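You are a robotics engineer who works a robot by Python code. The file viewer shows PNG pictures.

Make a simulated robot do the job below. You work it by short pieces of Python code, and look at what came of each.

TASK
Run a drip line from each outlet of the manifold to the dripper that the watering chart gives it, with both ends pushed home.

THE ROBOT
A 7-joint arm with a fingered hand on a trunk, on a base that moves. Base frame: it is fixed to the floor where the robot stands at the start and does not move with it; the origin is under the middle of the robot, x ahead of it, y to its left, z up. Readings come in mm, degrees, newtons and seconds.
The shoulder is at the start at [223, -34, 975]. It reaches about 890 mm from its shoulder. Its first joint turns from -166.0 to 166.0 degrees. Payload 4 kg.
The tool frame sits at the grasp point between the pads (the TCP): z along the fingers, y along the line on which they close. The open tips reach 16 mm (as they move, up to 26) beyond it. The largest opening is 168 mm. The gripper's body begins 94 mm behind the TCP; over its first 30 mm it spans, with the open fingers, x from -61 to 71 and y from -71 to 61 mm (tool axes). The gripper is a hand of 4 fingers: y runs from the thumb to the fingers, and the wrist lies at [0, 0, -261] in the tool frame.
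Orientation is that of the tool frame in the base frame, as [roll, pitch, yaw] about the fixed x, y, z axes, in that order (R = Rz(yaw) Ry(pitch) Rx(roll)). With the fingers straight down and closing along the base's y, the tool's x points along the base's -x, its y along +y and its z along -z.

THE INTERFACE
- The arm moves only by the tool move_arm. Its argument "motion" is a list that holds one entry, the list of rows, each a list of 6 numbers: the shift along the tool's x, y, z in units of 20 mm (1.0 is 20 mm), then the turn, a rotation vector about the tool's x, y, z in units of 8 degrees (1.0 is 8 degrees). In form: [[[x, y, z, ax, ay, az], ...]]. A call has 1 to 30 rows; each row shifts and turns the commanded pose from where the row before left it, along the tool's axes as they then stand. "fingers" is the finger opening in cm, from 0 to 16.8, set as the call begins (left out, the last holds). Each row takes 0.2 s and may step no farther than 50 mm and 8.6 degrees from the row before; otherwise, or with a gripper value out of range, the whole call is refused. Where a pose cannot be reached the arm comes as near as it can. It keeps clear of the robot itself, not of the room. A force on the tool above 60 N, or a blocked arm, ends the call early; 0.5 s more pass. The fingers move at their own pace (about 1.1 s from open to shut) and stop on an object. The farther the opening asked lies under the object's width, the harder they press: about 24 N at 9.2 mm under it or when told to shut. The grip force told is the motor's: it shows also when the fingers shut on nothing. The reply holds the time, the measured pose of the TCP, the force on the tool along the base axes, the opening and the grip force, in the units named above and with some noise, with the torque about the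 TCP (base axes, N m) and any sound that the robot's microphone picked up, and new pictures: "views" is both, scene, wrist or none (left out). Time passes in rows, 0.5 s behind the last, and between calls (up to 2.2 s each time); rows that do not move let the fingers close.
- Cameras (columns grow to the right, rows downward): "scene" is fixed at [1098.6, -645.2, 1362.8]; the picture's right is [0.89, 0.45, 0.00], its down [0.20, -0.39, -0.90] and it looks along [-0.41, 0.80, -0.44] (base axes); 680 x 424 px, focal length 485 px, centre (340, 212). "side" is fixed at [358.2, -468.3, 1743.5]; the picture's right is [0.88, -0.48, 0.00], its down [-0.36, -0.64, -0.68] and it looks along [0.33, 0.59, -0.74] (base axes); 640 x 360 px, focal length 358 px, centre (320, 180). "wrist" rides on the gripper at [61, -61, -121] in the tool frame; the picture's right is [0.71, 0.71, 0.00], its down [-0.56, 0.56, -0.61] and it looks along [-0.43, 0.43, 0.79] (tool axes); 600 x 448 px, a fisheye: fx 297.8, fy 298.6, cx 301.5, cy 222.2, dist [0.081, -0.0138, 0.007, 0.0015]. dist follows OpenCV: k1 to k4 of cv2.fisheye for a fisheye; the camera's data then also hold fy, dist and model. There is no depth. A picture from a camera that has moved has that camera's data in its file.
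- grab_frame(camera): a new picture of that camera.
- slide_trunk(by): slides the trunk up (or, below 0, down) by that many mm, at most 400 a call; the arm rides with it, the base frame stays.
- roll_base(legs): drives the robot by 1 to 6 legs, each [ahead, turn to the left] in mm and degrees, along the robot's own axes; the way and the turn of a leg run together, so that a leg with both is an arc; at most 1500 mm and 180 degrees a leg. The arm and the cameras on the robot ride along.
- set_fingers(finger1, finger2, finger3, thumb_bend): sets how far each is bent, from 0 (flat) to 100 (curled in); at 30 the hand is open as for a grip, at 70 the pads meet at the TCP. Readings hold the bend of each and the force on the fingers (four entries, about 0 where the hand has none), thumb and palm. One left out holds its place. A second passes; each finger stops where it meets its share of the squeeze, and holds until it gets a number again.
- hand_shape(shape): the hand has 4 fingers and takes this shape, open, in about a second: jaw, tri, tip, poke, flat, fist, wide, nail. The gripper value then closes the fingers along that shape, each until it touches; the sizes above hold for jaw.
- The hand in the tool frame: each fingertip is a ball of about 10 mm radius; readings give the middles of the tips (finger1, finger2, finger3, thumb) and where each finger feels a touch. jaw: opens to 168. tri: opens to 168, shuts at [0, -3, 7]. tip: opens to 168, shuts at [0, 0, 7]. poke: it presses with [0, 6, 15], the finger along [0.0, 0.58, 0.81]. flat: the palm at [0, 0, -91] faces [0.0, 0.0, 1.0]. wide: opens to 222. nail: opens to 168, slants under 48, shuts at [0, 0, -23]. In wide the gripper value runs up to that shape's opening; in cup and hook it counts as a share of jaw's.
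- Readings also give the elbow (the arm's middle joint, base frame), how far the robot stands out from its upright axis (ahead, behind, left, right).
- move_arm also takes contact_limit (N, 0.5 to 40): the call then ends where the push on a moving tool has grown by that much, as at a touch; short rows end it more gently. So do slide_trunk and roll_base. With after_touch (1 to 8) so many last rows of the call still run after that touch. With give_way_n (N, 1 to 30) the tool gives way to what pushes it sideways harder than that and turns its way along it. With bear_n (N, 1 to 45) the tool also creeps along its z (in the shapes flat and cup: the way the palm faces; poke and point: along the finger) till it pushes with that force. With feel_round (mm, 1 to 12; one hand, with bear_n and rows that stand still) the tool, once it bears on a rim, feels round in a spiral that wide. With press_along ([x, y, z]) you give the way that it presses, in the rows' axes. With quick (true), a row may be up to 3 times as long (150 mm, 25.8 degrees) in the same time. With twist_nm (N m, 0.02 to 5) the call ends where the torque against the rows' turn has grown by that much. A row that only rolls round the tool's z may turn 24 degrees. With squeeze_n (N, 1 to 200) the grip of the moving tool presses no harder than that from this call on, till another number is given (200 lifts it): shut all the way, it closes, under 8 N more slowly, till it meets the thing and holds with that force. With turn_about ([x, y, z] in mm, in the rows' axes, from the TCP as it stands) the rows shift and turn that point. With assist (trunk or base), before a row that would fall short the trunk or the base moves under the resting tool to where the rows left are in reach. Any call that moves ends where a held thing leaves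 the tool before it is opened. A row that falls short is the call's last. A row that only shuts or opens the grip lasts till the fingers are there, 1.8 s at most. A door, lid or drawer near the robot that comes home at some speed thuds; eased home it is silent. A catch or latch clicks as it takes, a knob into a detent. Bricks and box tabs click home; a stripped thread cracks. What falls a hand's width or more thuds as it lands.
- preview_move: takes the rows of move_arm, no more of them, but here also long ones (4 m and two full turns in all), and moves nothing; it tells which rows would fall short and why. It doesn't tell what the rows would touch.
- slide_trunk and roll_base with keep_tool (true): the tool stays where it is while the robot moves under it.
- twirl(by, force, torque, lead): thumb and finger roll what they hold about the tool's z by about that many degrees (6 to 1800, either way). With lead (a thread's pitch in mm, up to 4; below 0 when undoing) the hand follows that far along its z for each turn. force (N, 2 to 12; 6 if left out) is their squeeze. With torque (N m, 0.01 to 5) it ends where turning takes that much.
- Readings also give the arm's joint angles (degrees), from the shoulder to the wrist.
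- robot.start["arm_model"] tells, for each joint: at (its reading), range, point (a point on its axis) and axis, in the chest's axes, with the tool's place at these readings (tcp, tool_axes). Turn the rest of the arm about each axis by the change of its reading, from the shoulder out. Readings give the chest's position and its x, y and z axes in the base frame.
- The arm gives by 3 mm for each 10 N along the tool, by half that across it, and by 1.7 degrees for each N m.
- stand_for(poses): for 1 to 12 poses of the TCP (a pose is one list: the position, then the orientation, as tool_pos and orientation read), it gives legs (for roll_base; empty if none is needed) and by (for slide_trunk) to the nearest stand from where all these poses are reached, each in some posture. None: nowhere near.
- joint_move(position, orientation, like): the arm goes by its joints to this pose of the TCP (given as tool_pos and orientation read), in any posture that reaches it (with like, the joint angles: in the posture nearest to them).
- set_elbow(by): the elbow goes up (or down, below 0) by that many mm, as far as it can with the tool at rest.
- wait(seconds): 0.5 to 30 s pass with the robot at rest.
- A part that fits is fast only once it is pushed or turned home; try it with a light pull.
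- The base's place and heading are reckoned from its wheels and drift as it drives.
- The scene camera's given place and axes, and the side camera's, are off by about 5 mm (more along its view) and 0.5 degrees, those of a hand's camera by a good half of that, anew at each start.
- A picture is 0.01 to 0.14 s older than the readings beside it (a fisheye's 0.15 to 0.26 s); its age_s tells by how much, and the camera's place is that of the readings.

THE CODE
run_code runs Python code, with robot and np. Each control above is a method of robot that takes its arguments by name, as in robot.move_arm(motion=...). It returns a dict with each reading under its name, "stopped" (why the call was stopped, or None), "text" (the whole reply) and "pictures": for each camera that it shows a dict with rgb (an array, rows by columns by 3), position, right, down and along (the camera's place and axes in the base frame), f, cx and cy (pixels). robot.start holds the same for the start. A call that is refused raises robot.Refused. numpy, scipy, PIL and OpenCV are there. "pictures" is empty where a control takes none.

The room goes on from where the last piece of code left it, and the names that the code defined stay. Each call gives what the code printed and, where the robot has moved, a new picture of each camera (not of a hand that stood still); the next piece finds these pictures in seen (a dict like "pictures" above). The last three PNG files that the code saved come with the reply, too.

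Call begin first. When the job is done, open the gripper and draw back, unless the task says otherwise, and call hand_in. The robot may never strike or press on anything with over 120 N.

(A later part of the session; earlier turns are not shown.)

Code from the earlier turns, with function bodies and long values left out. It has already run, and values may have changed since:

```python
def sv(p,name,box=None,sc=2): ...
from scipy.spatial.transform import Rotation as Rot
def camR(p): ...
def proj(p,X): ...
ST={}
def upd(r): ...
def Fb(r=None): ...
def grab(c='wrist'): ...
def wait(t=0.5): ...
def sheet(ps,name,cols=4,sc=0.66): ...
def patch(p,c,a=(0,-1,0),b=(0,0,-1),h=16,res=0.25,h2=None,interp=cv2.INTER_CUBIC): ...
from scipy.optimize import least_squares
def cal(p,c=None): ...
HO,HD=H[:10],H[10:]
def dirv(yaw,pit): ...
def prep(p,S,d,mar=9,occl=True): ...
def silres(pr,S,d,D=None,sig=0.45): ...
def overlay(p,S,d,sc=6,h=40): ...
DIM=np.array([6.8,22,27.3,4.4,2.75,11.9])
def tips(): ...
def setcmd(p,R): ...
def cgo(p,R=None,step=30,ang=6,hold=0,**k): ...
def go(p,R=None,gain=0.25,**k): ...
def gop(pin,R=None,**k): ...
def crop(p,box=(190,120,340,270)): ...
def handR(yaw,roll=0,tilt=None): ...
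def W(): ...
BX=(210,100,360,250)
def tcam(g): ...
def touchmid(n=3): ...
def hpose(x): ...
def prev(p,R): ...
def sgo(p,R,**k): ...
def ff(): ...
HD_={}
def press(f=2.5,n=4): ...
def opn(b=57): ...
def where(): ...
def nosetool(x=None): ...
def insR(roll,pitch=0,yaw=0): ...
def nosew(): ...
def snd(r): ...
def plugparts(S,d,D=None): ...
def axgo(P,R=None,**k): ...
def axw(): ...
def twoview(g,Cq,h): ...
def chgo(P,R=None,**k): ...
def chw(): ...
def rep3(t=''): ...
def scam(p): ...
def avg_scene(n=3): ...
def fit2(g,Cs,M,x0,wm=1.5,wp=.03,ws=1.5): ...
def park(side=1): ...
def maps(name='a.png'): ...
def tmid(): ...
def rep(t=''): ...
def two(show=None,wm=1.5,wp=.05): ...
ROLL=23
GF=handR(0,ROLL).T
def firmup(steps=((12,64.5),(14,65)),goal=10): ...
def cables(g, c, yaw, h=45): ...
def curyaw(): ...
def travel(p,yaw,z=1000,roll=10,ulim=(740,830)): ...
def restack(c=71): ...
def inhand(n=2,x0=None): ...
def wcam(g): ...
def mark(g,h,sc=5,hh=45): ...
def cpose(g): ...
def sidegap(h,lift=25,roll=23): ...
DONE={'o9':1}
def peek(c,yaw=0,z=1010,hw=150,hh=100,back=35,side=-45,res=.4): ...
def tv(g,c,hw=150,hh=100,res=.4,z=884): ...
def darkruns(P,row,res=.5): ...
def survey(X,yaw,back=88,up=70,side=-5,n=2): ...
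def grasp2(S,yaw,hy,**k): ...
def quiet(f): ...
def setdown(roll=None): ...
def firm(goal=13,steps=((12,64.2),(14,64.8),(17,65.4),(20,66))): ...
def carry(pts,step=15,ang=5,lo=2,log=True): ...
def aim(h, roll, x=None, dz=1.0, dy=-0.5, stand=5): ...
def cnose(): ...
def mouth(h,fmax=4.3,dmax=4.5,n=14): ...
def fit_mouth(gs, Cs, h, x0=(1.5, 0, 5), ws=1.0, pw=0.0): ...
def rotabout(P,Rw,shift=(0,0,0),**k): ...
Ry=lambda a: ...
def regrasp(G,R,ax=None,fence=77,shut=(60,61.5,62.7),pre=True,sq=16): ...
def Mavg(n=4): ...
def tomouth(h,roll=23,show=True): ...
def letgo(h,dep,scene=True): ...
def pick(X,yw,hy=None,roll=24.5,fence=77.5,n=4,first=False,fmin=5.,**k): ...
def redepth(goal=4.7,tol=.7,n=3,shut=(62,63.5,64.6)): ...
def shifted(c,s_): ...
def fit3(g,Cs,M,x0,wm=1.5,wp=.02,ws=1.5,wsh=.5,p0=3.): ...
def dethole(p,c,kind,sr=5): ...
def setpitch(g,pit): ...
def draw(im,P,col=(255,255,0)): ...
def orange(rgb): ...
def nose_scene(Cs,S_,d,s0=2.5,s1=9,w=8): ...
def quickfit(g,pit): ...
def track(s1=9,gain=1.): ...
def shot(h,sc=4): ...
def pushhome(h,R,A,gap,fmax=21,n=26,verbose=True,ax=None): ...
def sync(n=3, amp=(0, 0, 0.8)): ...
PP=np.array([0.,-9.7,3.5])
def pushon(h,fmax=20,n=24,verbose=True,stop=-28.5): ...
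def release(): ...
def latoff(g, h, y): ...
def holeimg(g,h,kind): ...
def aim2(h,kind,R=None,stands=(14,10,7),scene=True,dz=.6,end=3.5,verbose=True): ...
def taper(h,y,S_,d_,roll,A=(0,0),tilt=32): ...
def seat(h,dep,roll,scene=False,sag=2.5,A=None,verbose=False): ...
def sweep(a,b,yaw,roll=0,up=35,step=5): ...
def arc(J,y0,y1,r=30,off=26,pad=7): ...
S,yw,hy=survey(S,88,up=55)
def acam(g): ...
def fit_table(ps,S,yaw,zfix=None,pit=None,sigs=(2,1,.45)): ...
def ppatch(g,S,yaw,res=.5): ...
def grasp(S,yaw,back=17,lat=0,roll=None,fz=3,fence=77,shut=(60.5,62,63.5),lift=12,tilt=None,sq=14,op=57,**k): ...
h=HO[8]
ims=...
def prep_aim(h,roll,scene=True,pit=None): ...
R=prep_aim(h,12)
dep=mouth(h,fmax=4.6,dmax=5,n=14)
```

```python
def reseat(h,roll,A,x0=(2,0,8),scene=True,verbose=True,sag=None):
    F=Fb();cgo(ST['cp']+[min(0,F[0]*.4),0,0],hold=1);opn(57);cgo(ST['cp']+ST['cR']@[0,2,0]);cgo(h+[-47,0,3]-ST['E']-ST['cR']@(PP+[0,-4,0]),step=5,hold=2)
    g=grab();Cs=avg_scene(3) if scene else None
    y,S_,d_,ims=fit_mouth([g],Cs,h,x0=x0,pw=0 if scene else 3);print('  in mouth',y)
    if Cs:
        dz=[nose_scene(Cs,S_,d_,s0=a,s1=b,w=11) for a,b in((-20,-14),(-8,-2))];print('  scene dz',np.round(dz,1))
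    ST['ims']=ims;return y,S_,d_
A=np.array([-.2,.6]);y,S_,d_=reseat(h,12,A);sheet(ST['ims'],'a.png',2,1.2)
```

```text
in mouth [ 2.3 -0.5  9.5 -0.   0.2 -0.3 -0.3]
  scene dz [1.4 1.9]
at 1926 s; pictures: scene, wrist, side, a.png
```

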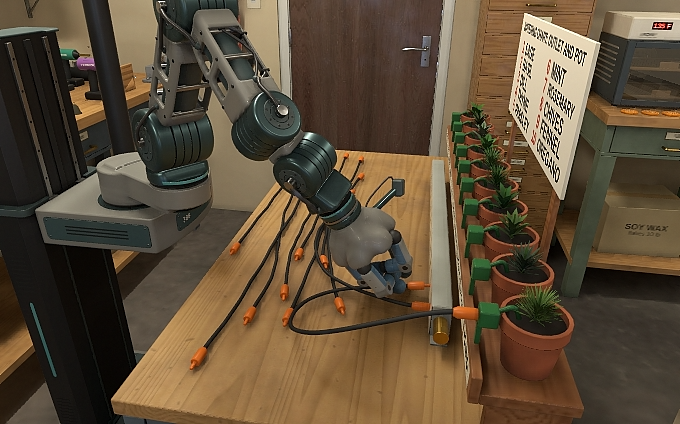

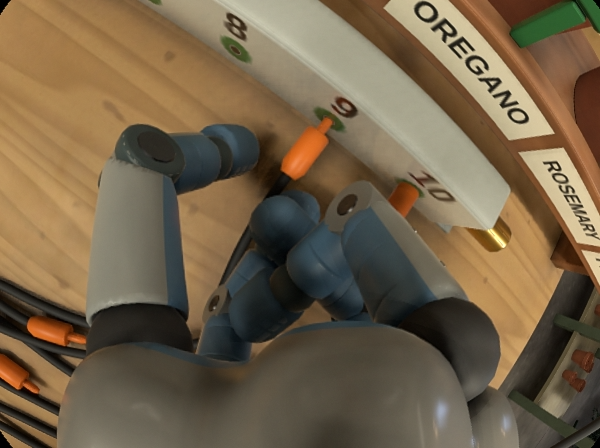

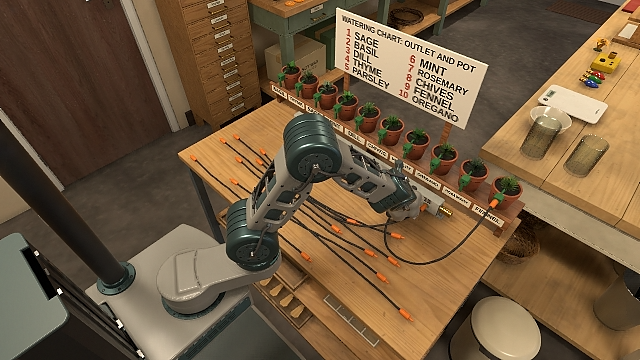

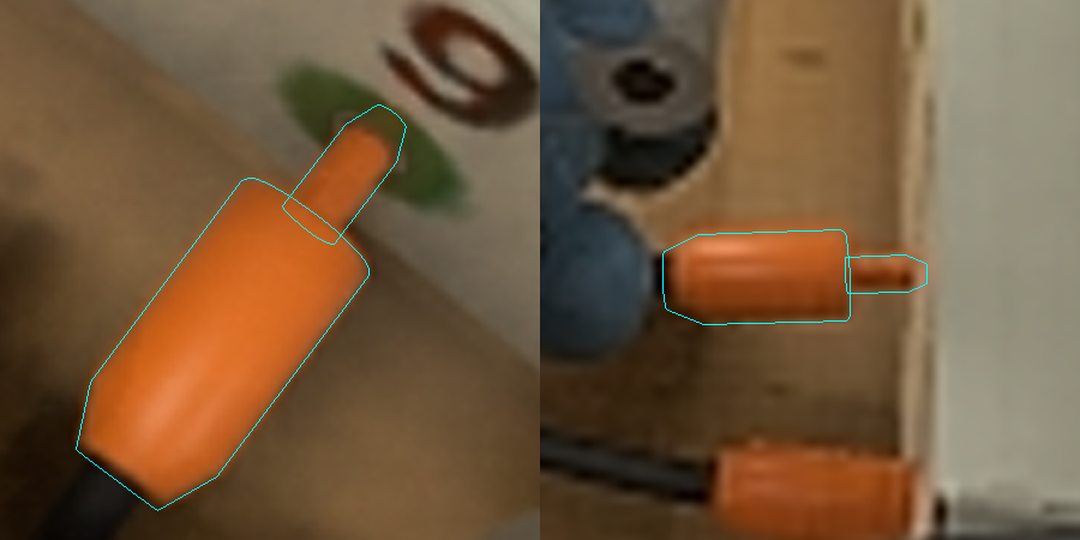

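```python
y[2]=8.5;d_=dirv(y[1],y[2]);S_=h+(y[0]-DIM[5])*d_
if taper(h,y,S_,d_,12,A): L=pushon(h,verbose=True)
g=grab();sheet([overlay(wcam(g),h,dirv(0,0),5,45),overlay(scam(avg_scene(2)),h,dirv(0,0),9,25)],'a.png',2,1.)
```

```text
gripped [-1.1  0.6 -0.1] (4.5, 5.6) [[5.2, -5.5, -2.9], [5.1, -12.8, 5.3]]
STOPPED stopped in row 4: the held thing left the tool; the commanded pose is now the measured one
  level 4.0 [-0.6  0.7 -0.6] (4.5, 4.8) [[3.0, -4.2, -6.8], [5.3, -13.6, 4.4]]
   [-40.8  -0.3  -4.6] F [-3.   0.3 -0.5] (5.8, 6.3) [ 5.  -8.1 -1.9] []
   [-39.5   0.2  -5.2] F [-4.   0.2 -0.4] (6.5, 6.5) [ 4.6 -8.1 -1.4] []
   [-37.8  -0.1  -4.2] F [-8.   0.4 -1. ] (6.9, 7.7) [ 4.5 -8.2 -1.4] []
   [-36.5  -0.5  -4.9] F [-10.7   0.7  -0.6] (4.5, 5.5) [ 5.  -9.8  0. ] []
   [-33.3  -0.7  -4.4] F [-10.7   0.7  -0.7] (6.8, 7.3) [ 5.1 -8.9  0.5] []
   [-31.5   0.7  -7.3] F [-11.4   0.4  -0.5] (7.4, 7.0) [ 4.2 -8.9 -0.7] []
   [-31.2   0.6  -7.7] F [-15.6   1.9   0.8] (8.9, 8.8) [ 5.  -8.9  0.1] []
   [-30.7  -0.6  -5.8] F [-18.4   1.9   0.6] (8.3, 10.0) [ 4.6 -9.8  0.4] []
   [-30.2   1.2  -6.1] F [-16.7   0.9  -0.8] (10.4, 10.3) [  4.9 -10.2  -1.4] []
   [-30.4   1.3  -5.8] F [-18.9  -0.7  -0.5] (12.4, 11.4) [ 5.1 -9.9 -0.5] []
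   [-30.3   1.2  -6. ] F [-20.6   0.9   1.6] (11.2, 11.4) [ 4.8 -9.7 -1. ] []
   [-30.2   1.1  -6. ] F [-20.8   1.2  -0.1] (10.7, 12.3) [  5.1 -10.1  -0.6] []
   [-30.3   1.2  -5.8] F [-19.9   0.4  -1.9] (11.2, 12.8) [  5.2 -10.1  -0.1] []
   [-30.3   1.3  -5.9] F [-19.1  -0.5  -0.8] (11.8, 11.7) [  4.8 -10.2   0.1] []
  end: at [-30.3   1.2  -5.9] F [-20.1   0.5  -0.3] steps 14 from -40.8 touch [[5.1, -6.0, -2.4], [4.6, -14.5, 2.6]] (11.8, 11.7)
at 1947 s; pictures: scene, wrist, side, a.png
```

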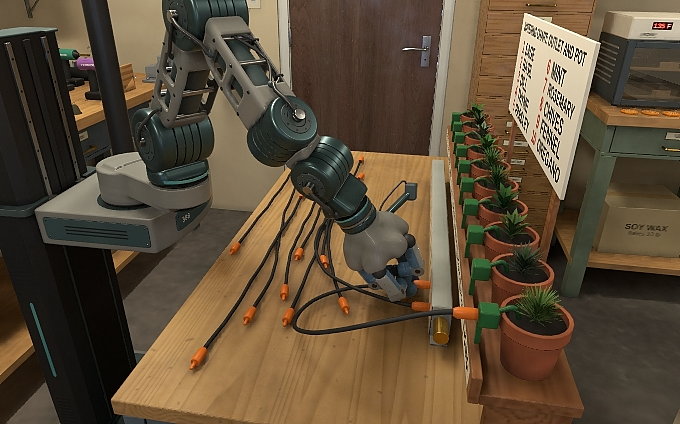

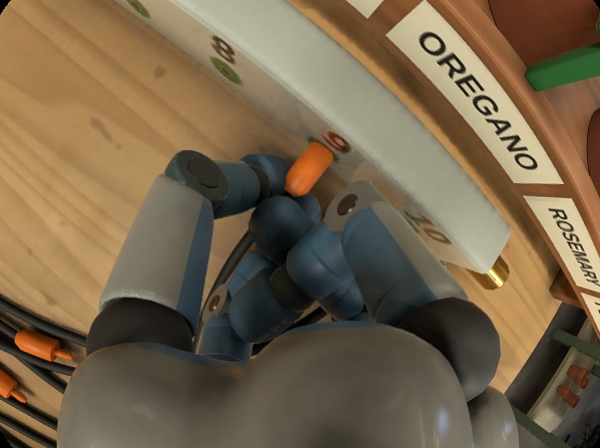

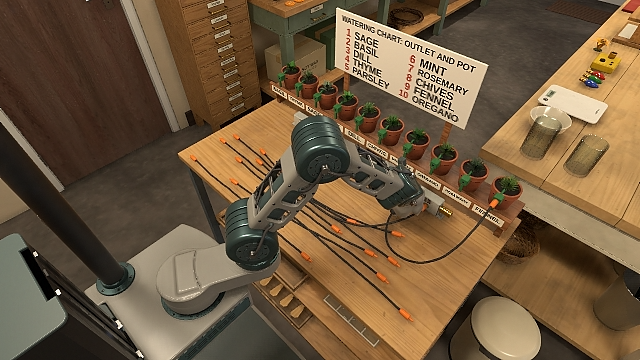

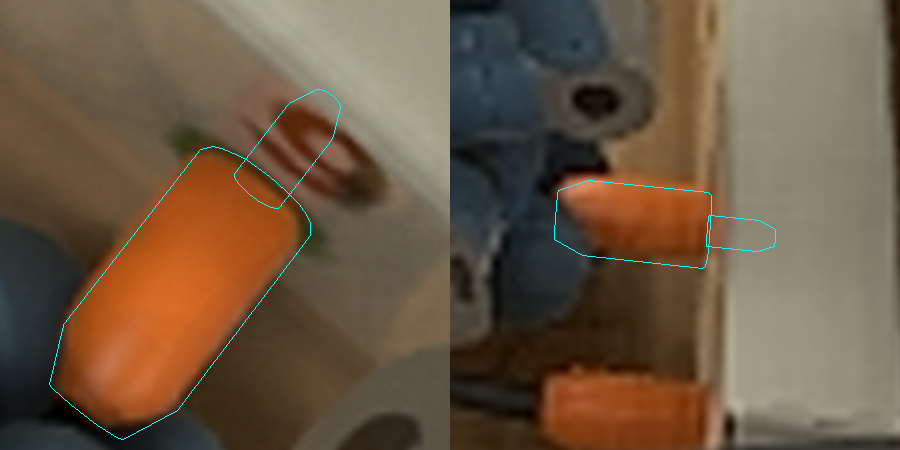

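```python
release();DONE['o9']=1
go(ST['cp']+[-10,25,50]);park(1);Cs,Ss=maps()
```

```text
off [ 4.9  1.3  1.1 -0.2  1.   0.3] [28.5, 8.9, 4.8, 101.7, -39.7, 44.8, 92.4]
at 1958 s; pictures: scene, wrist, side, a.png
```

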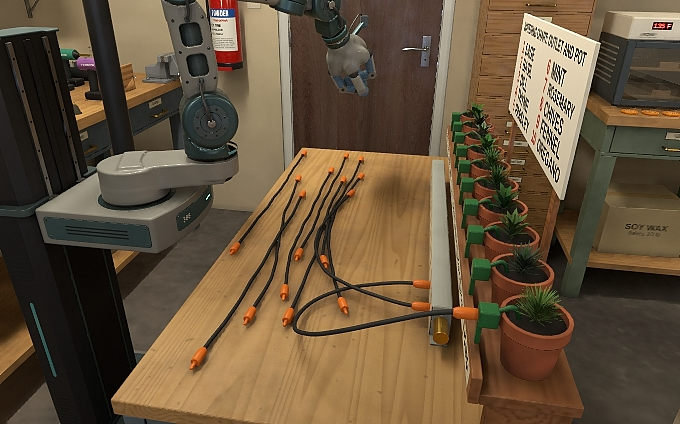

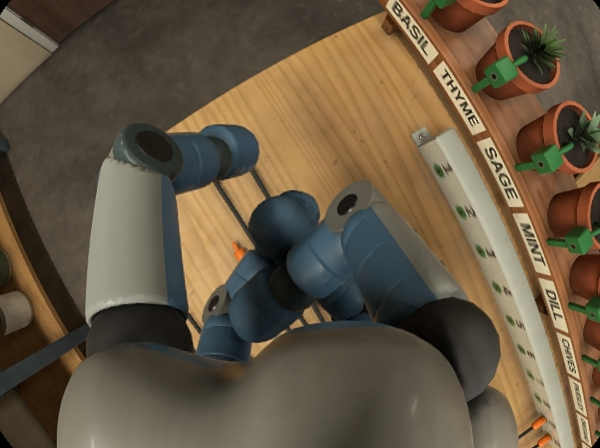

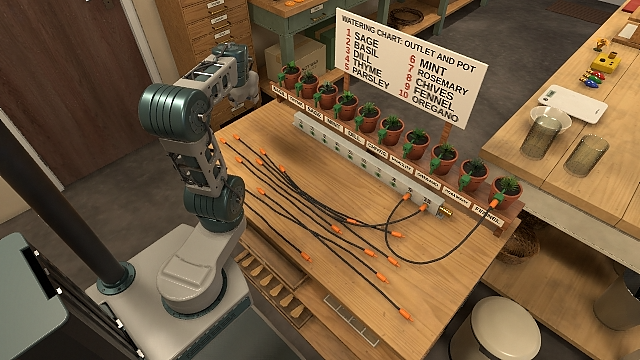

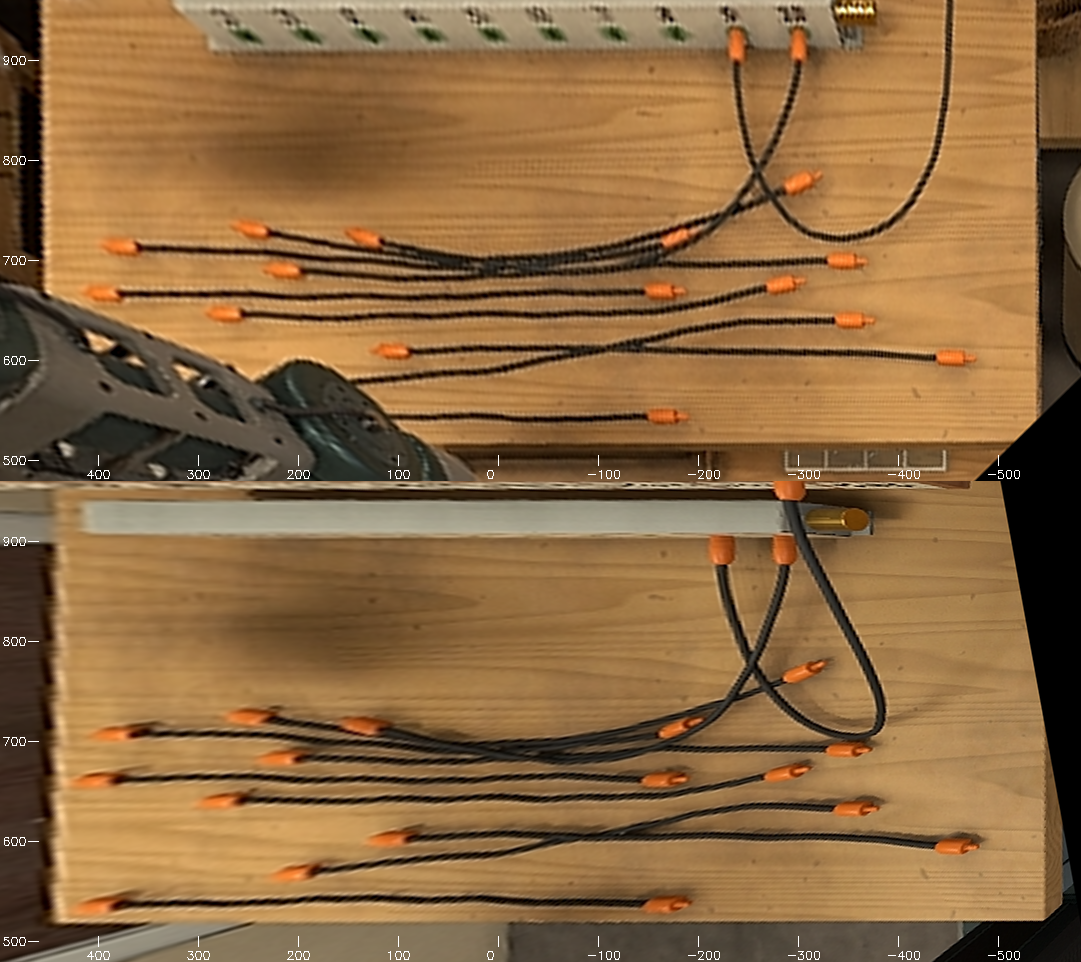

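```python
g=peek([720,170],yaw=60,back=95,side=-5,z=985);sv(tv(g,[720,170],160,90,.3),'a.png',None,1)
```

```text
at 1962 s; pictures: scene, wrist, side, a.png
```

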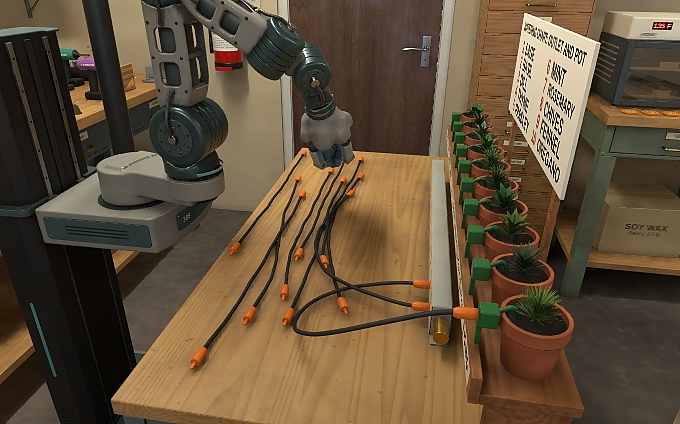

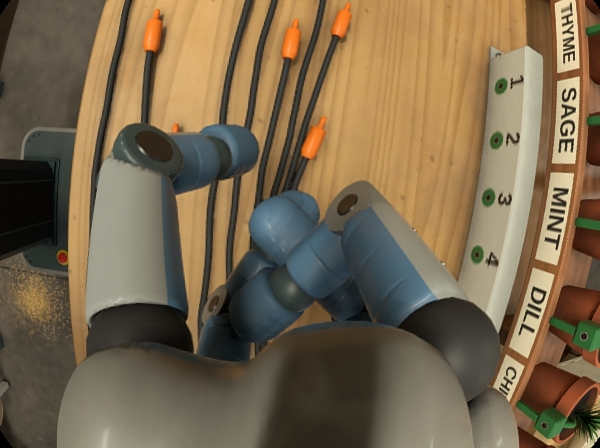

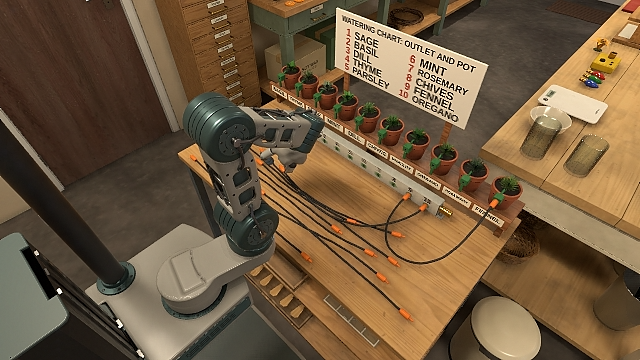

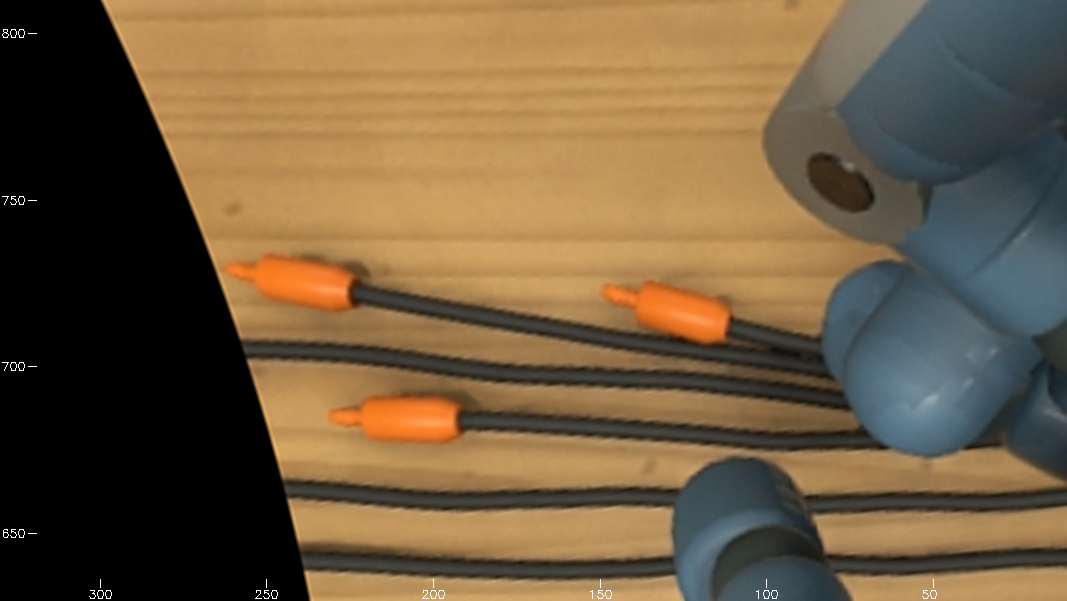

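```python
def skim(a,b,yaw,z=897.6,roll=0,step=4):
    R=handR(yaw,roll);t=tips()[3]
    go(np.r_[a,930]-R@t,R);go(np.r_[a,905]-R@t,R);sync(2);r=quiet(lambda:cgo(np.r_[a,z-2]-R@t,R,step=1.5,contact_limit=1.2));z=max((ST['cp']+R@t)[2],z-2);print('z',round(z,1),r['stopped'] is not None)
    for q in np.atleast_2d(b): cgo(np.r_[q,z]-R@t,R,step=step);print(Fb(),ff())
    cgo(ST['cp']+[0,0,35],step=15)
skim([696,122],[[715,121],[745,117]],25)
S,yw,hy=survey([760,135],72,up=60);sv(ST['P'],'a.png',None,2)
```

```text
z 896.3 True
[-2.3 -0.4  1.6] (0.0, 0.1)
[-1.6 -1.   2.4] (0.0, 0.3)
survey [763.2 127.7 886.3] 62.0 0.2 cable {33: np.float64(0.2), 43: np.float64(0.0), 53: np.float64(1.2), 63: np.float64(0.0), 73: np.float64(-1.5)} hand yaw 62.0
at 1975 s; pictures: scene, wrist, side, a.png
```

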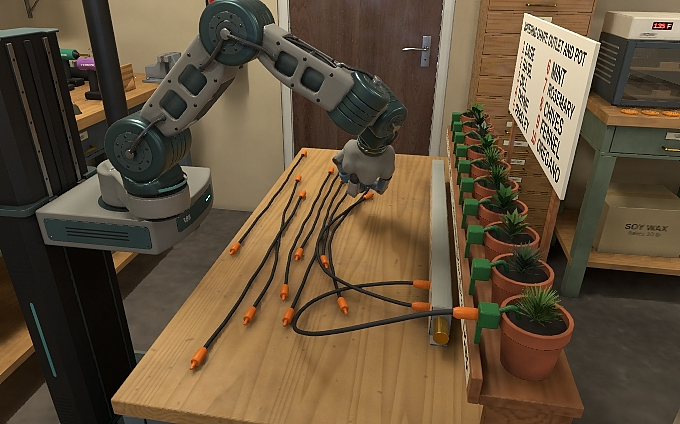

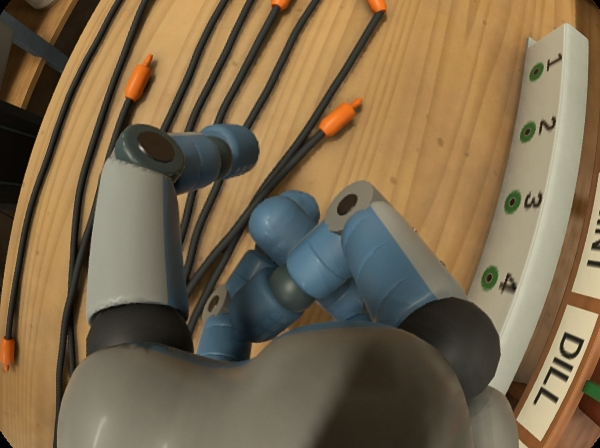

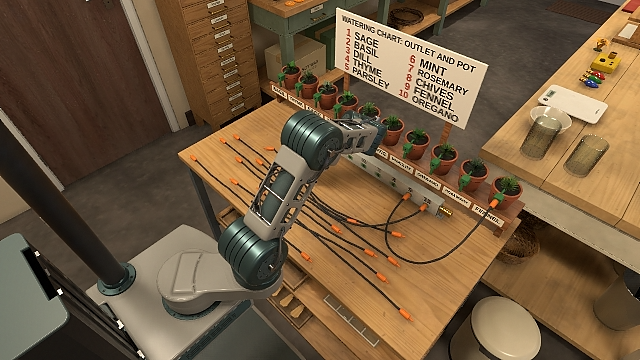

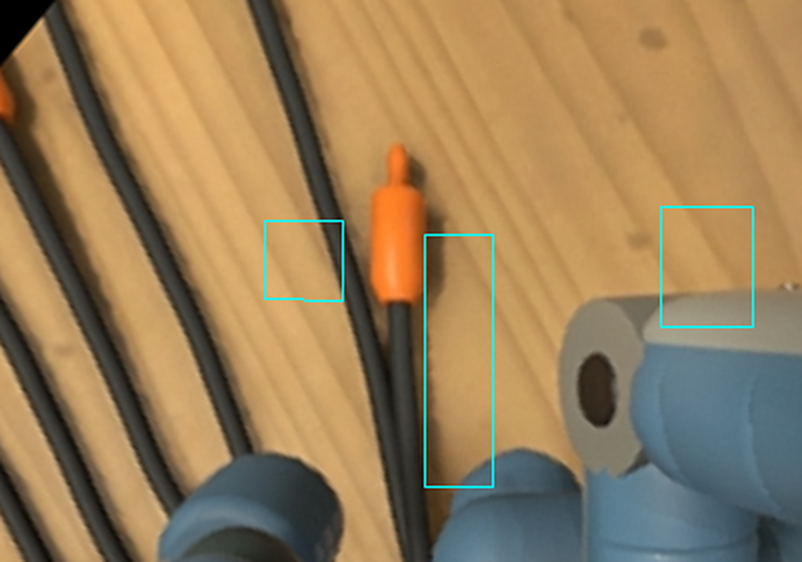

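```python
sweep([782,172],[[750,168],[726,160],[720,135]],25)
S,yw,hy=survey(S,yw,up=60);sv(ST['P'],'a.png',None,2)
```

```text
thumb z 891.1 891.4
survey [751.5 126.3 886.3] 64.8 0.15 cable {33: np.float64(0.2), 43: np.float64(0.0), 53: np.float64(-0.8), 63: np.float64(-1.2), 73: np.float64(-2.0)} hand yaw 65.4
at 1989 s; pictures: scene, wrist, side, a.png
```

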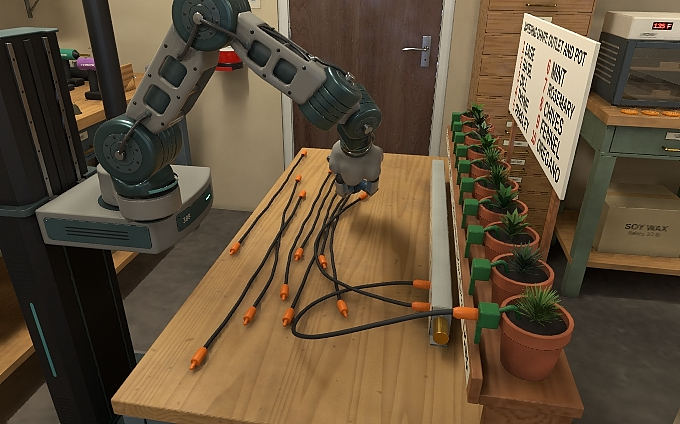

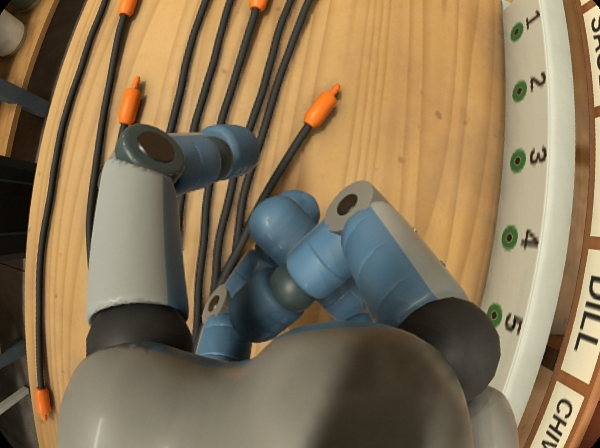

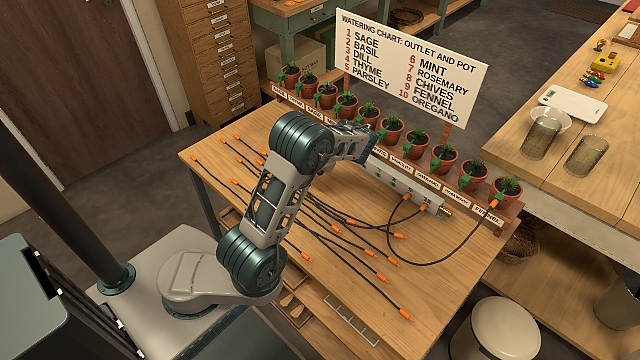

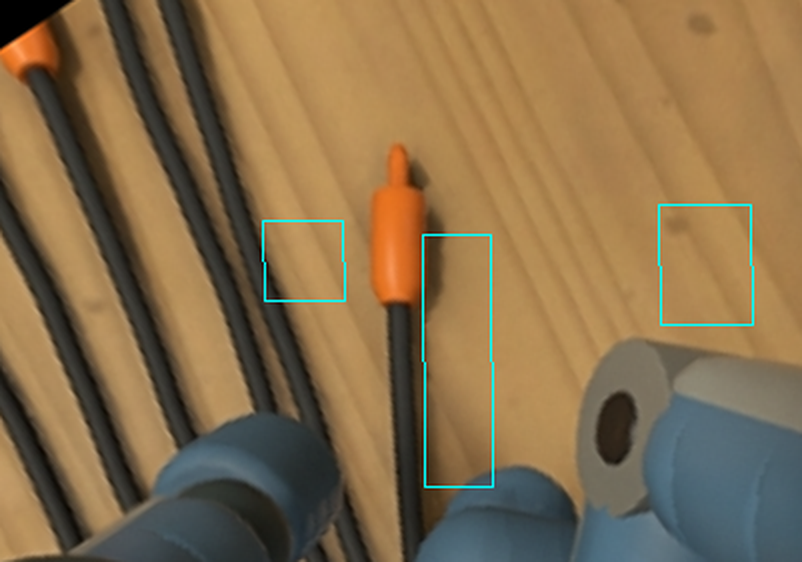

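```python
print(prev(S-17*dirv(yw,0),handR(yw,25,8)))
ok=pick(S,yw,hy,op=59,lat=-.7,n=3,tilt=8,roll=25)
if ok:
    HD_['M']=touchmid(2);HD_['x']=np.r_[GF.T@HD_['M'],0,22,16.];g=grab();print(quickfit(g,22));sv(overlay(tcam(g),*hpose(HD_['x']),6,45),'a.png',None,1)
```

```text
every row is in reach
down 2.5 (3.6, 0.0) [891.9 895.6] shut 3.3 (0.1, 1.7) [891.1 892.2] up (6.7, 4.9) [77.0, 64.0]
   hold [  2.   -4.8   0.6   1.  -18.1   8.9] (6.8, 5.0)
down 3.7 (4.3, 0.1) [890.7 895.4] shut 4.2 (9.2, 5.4) [891.8 892.6] up (9.0, 8.0) [77.0, 63.0]
   hold [  0.9  -5.5   2.6   0.  -18.1   6.7] (9.1, 8.0)
[ 3.  12.7  0.5 -5.7 22.  17.2]
at 2021 s; pictures: scene, wrist, side, a.png
```

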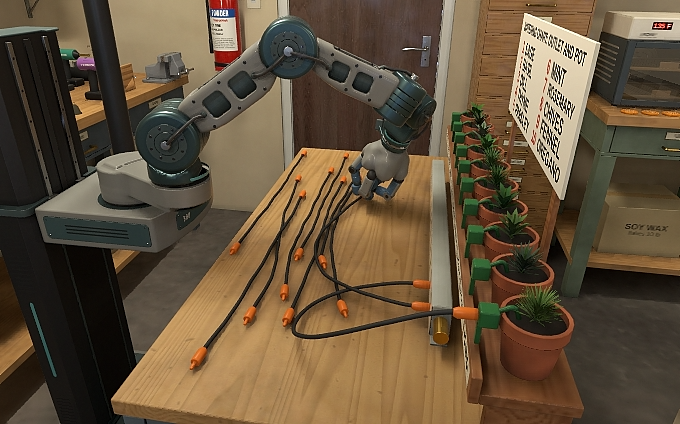

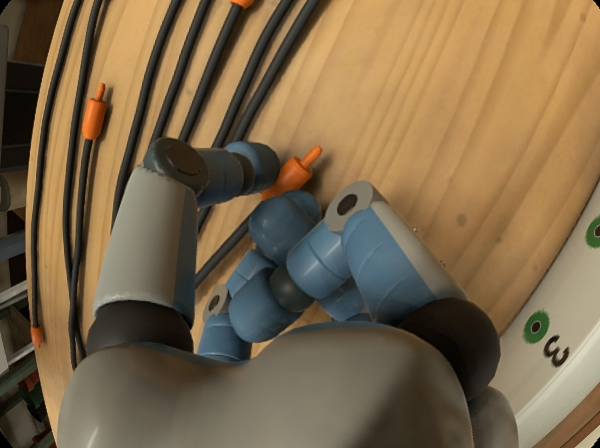

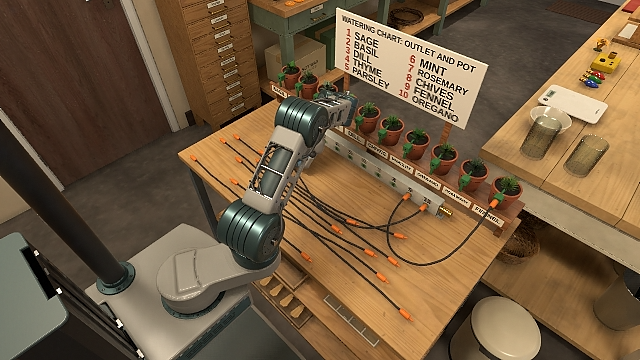

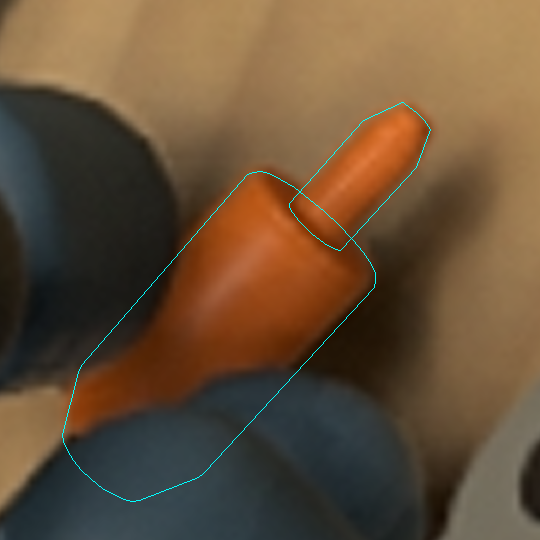

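```python
def carry(pts,step=15,ang=5,lo=2,log=True):
    for q in pts:
        p_,y,ro=q[:3];r=sgo(p_,handR(y,ro,q[3] if len(q)>3 else None),step=step,ang=ang)
        if log: print(np.round(p_),y,ff(),tmid(),Fb());ims.append(crop(grab(),BX))
        if r['stopped'] or min(ff())<lo: raise Exception('stop in carry '+str(ff()))
h=HD[7];ims=[crop(g,BX)]
for ti in (5,8,12): print(ti,prev(h+[-20,0,0],handR(0,-12,ti))[:60])
try: carry([([775,90,925],50,22,10),([810,20,950],32,15,14),([830,-90,985],18,5,18),([850,-200,1010],6,-5,18),([885,h[1],1018],0,-12,14)])
finally: sheet(ims,'a.png',6,1.4)
tip,d=track();print(HD_['x'],tip-h,np.degrees(d));sv(shot(h),'b.png',None,1.5)
```

```text
5 every row is in reach
8 every row is in reach
12 every row is in reach
[775  90 925] 50 (9.1, 8.0) [  0.1 -11.4   5.3] [-0.2 -0.7 -0.2]
[810  20 950] 32 (9.0, 8.2) [  0.3 -11.2   5.8] [ 0.1  0.3 -0.4]
[830 -90 985] 18 (8.7, 7.5) [  1.1 -11.3   5.2] [ 0.5  0.  -0.4]
[ 850 -200 1010] 6 (8.0, 7.7) [  0.8 -11.4   5.9] [ 0.8  1.  -0.4]
[ 885. -280. 1018.] 0 (6.8, 5.9) [  1.6 -10.4   5.8] [-0.1 -0.2 -0.6]
[ 3.  12.2  0.5  0.7 13.  18.7] [-31.4  -3.1  -4.8] [56.9  4.5 -5.3]
at 2031 s; pictures: scene, wrist, side, a.png, b.png
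```

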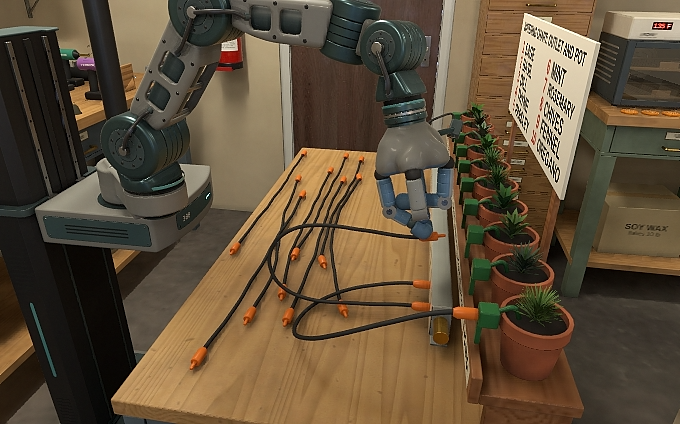

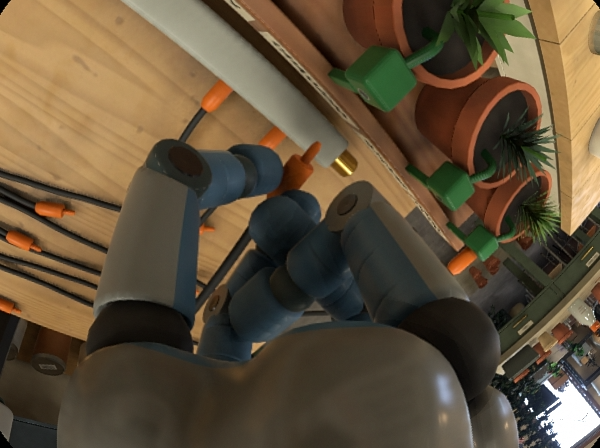

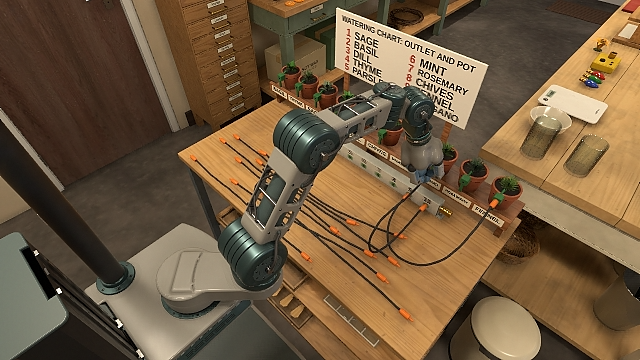

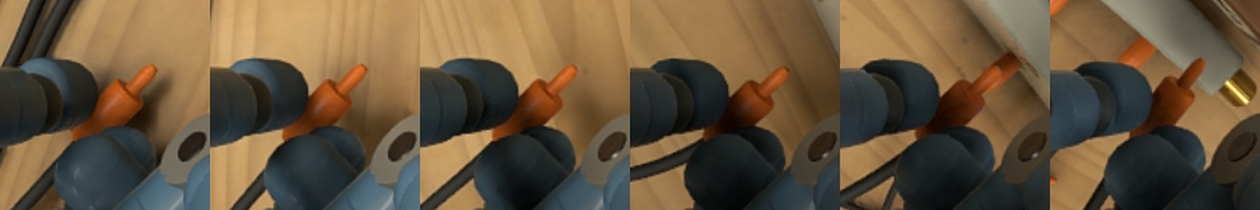

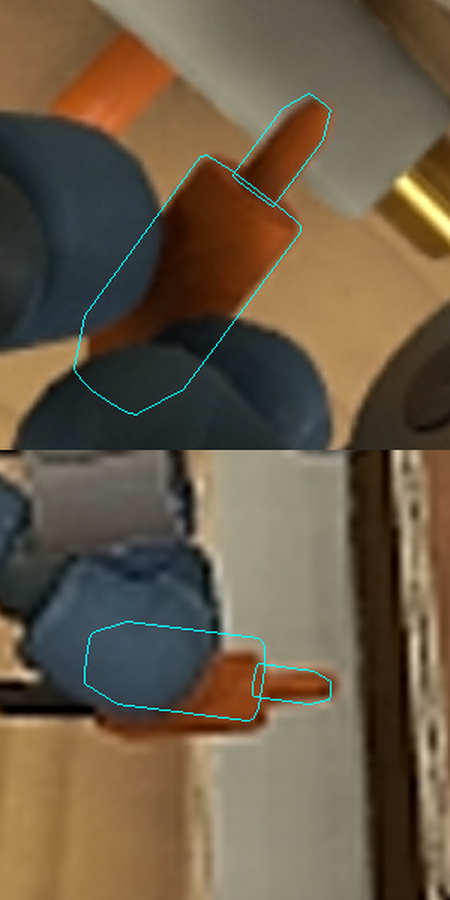

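```python
HD_['x'][2]=-2.3;HD_['x'][4]=21;tip,d=track();print(HD_['x'],tip-h,np.degrees(d),ff())
R=insR(-10,pitch=2);print('tilt',np.degrees(np.arcsin((R@[0,0,1])[0])));ims=[]
cgo(ST['cp']+(h+[-7,0,-.3]-tip)+(ST['cR']-R)@nosetool()[0],R,step=12,ang=6,hold=2)
for a in (-2,1,2.5,4,5.5,7):
    if a<2:
        tip,d=track();g=ST['tr'][0];ims.append(shot(h));e=h+[a,0,-.3]-tip;e[1:]*=.8
    else:
        F=Fb();e=np.r_[1.5,np.clip(F[1:]*.35,-.6,.6)*(np.abs(F[1:])>.6)]
    print('tip',tip-h,np.degrees(d[1:]),'F',Fb(),ff(),tmid())
    if Fb()[0]<-4 or min(ff())<1.5: break
    r=cgo(ST['cp']+e,step=8,hold=2)
    if r['stopped']: break
g=grab();ST['tr']=(g,grab('scene'),g['tp'],g['tR']);ims.append(shot(h));print('F',Fb(),ff(),nosew()-h);sheet(ims,'a.png',len(ims),1.2)
```

```text
[ 3.  12.5 -2.3 -0.2 18.4 19.2] [-31.6  -3.1  -4.6] [56.9  6.8 -0.4] (6.8, 5.9)
tilt 14.97554536105338
tip [-6.6  0.1  0.1] [-1.5  1.1] F [ 0.4 -0.  -0. ] (6.8, 5.8) [  2.  -10.4   5.9]
tip [-3.   0.6 -0.3] [-1.9 -0.3] F [0.2 0.2 0.1] (6.7, 5.8) [  1.9 -10.8   5.8]
STOPPED stopped in row 3: the held thing left the tool; the commanded pose is now the measured one
F [0.2 0.3 0.6] (0.0, 0.0) [ 2.4 -0.5 -2. ]
at 2034 s; pictures: scene, wrist, side, a.png
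```

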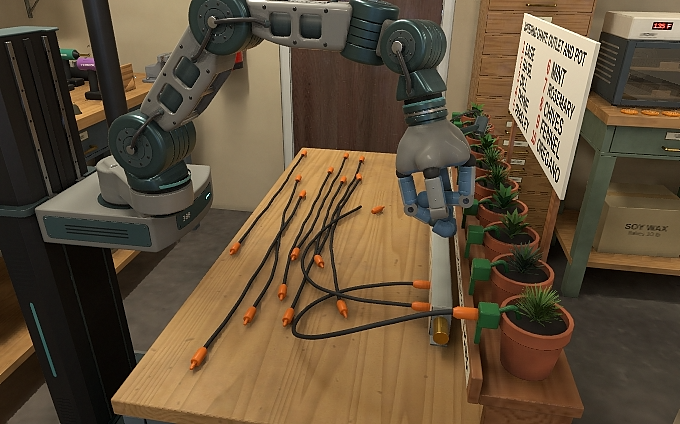

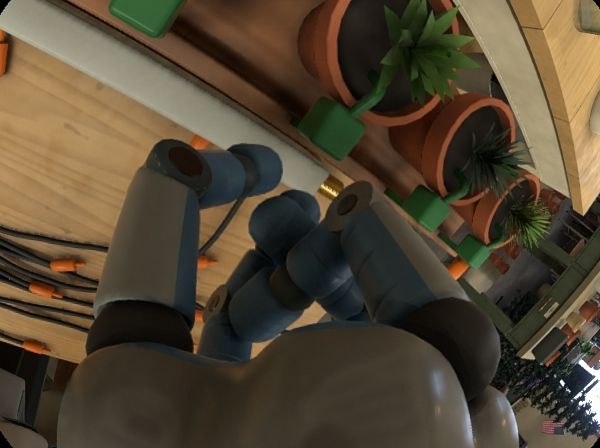

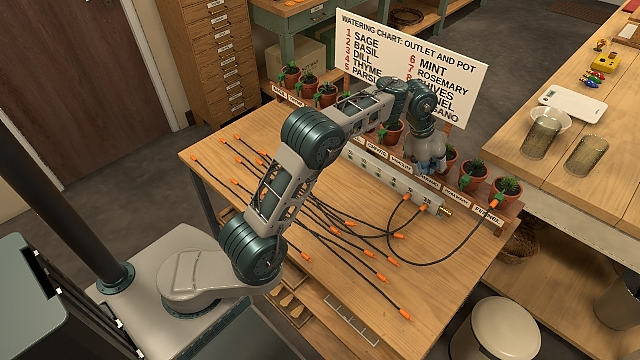

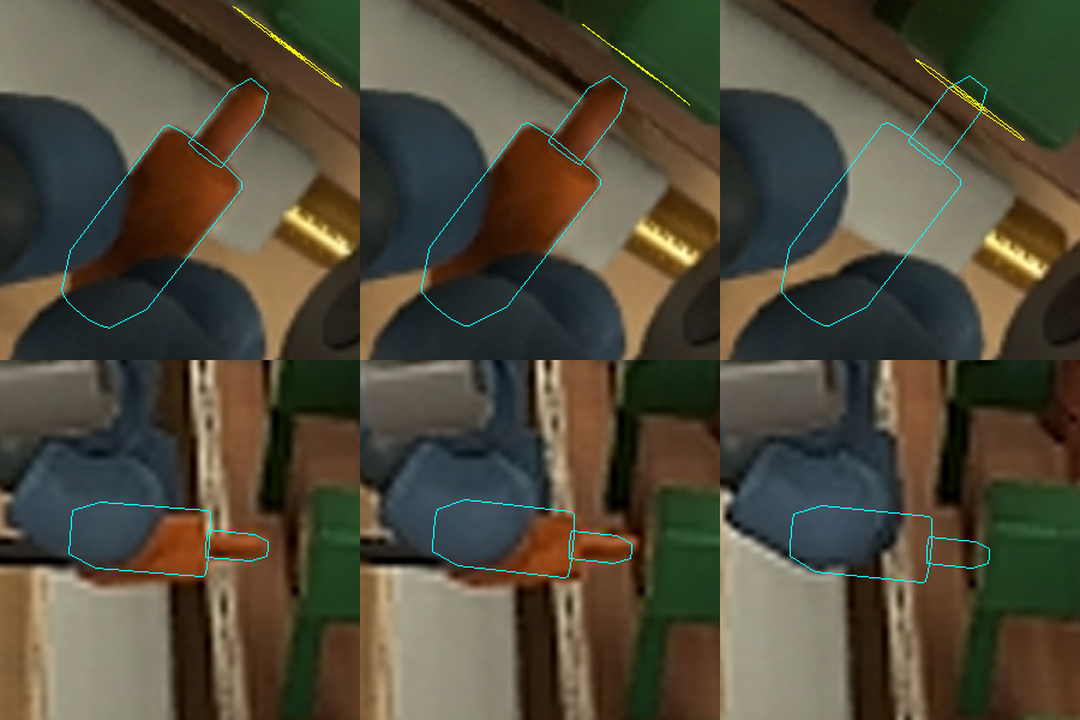

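```python
setcmd(ST['p'],ST['R']);r=wait(1.5);print(snd(r));opn(57);sgo([840,-260,1060],handR(0,0,25));park(1);Cs,Ss=maps()
uv=proj(scam(Cs),[780,60,886]).astype(int);sv(Cs,'b.png',(uv[0]-55,uv[1]-35,uv[0]+55,uv[1]+35),8)
```

```text
[]
at 2044 s; pictures: scene, wrist, side, a.png, b.png
```

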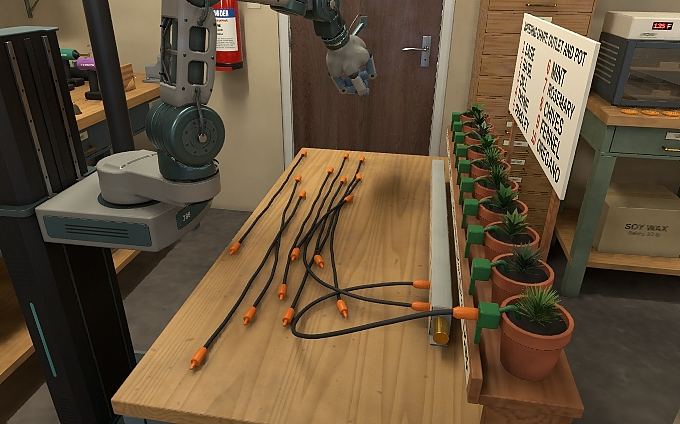

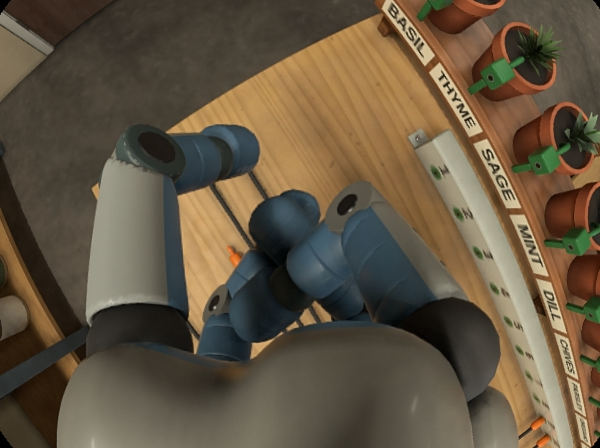

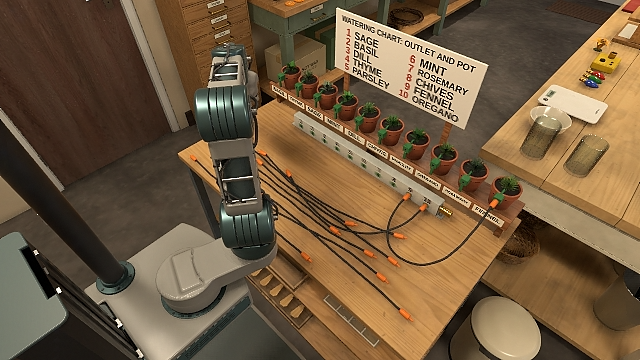

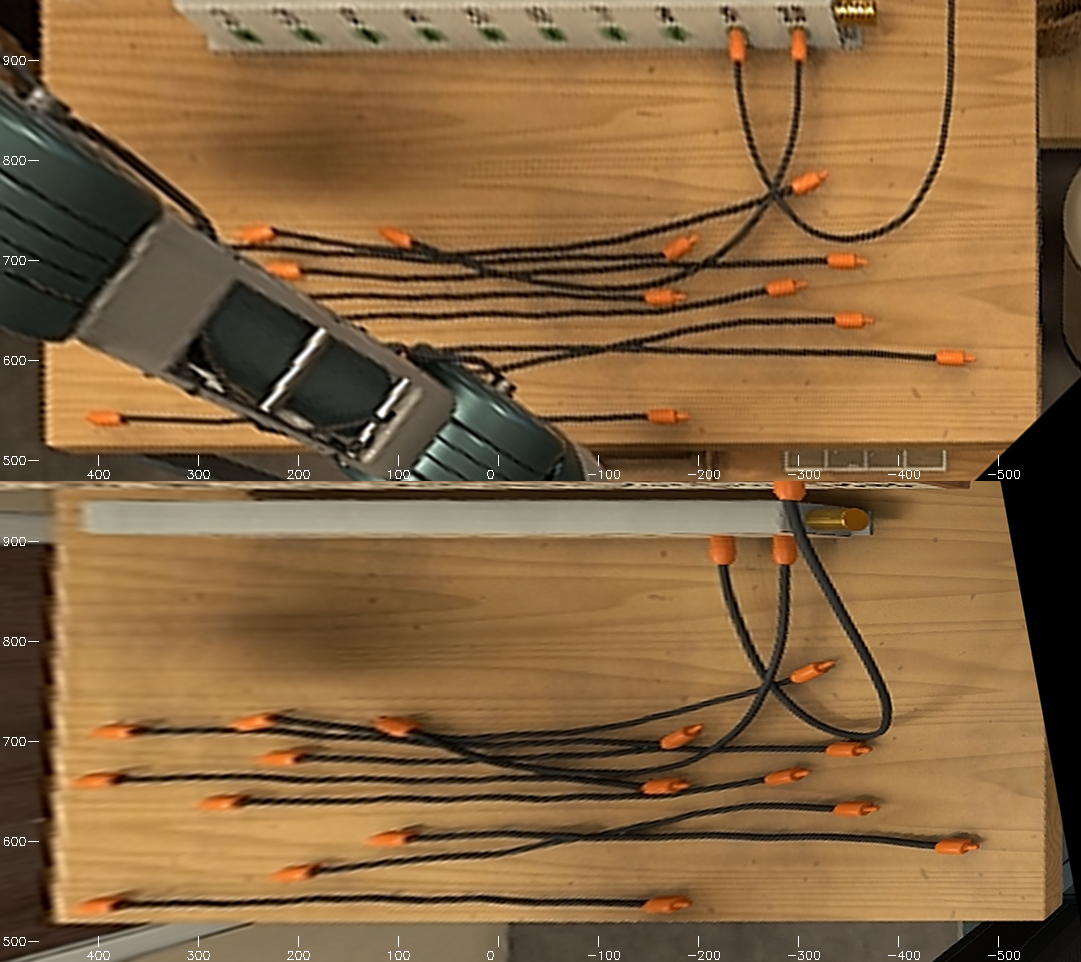

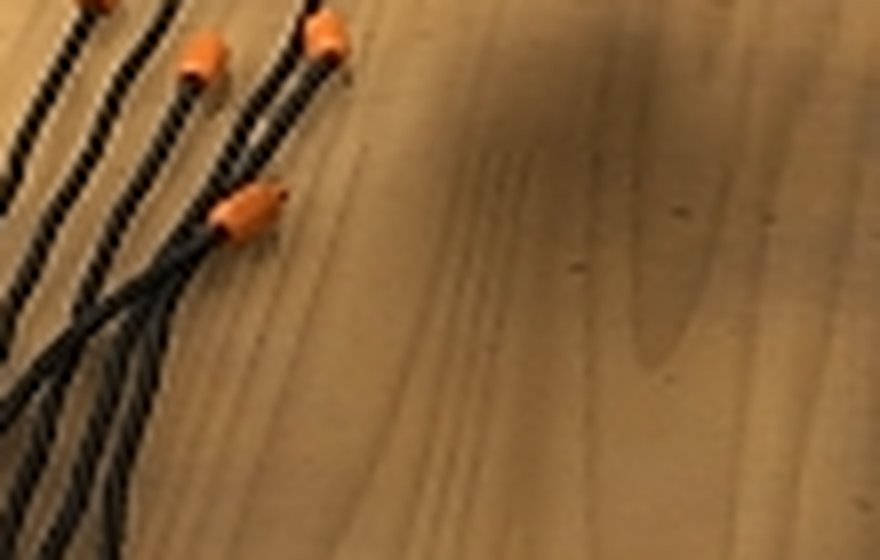

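```python
g=peek([715,150],yaw=65,back=110,side=-5,z=990);sv(tv(g,[720,170],160,90,.3),'a.png',None,1)
```

```text
at 2048 s; pictures: scene, wrist, side, a.png
```

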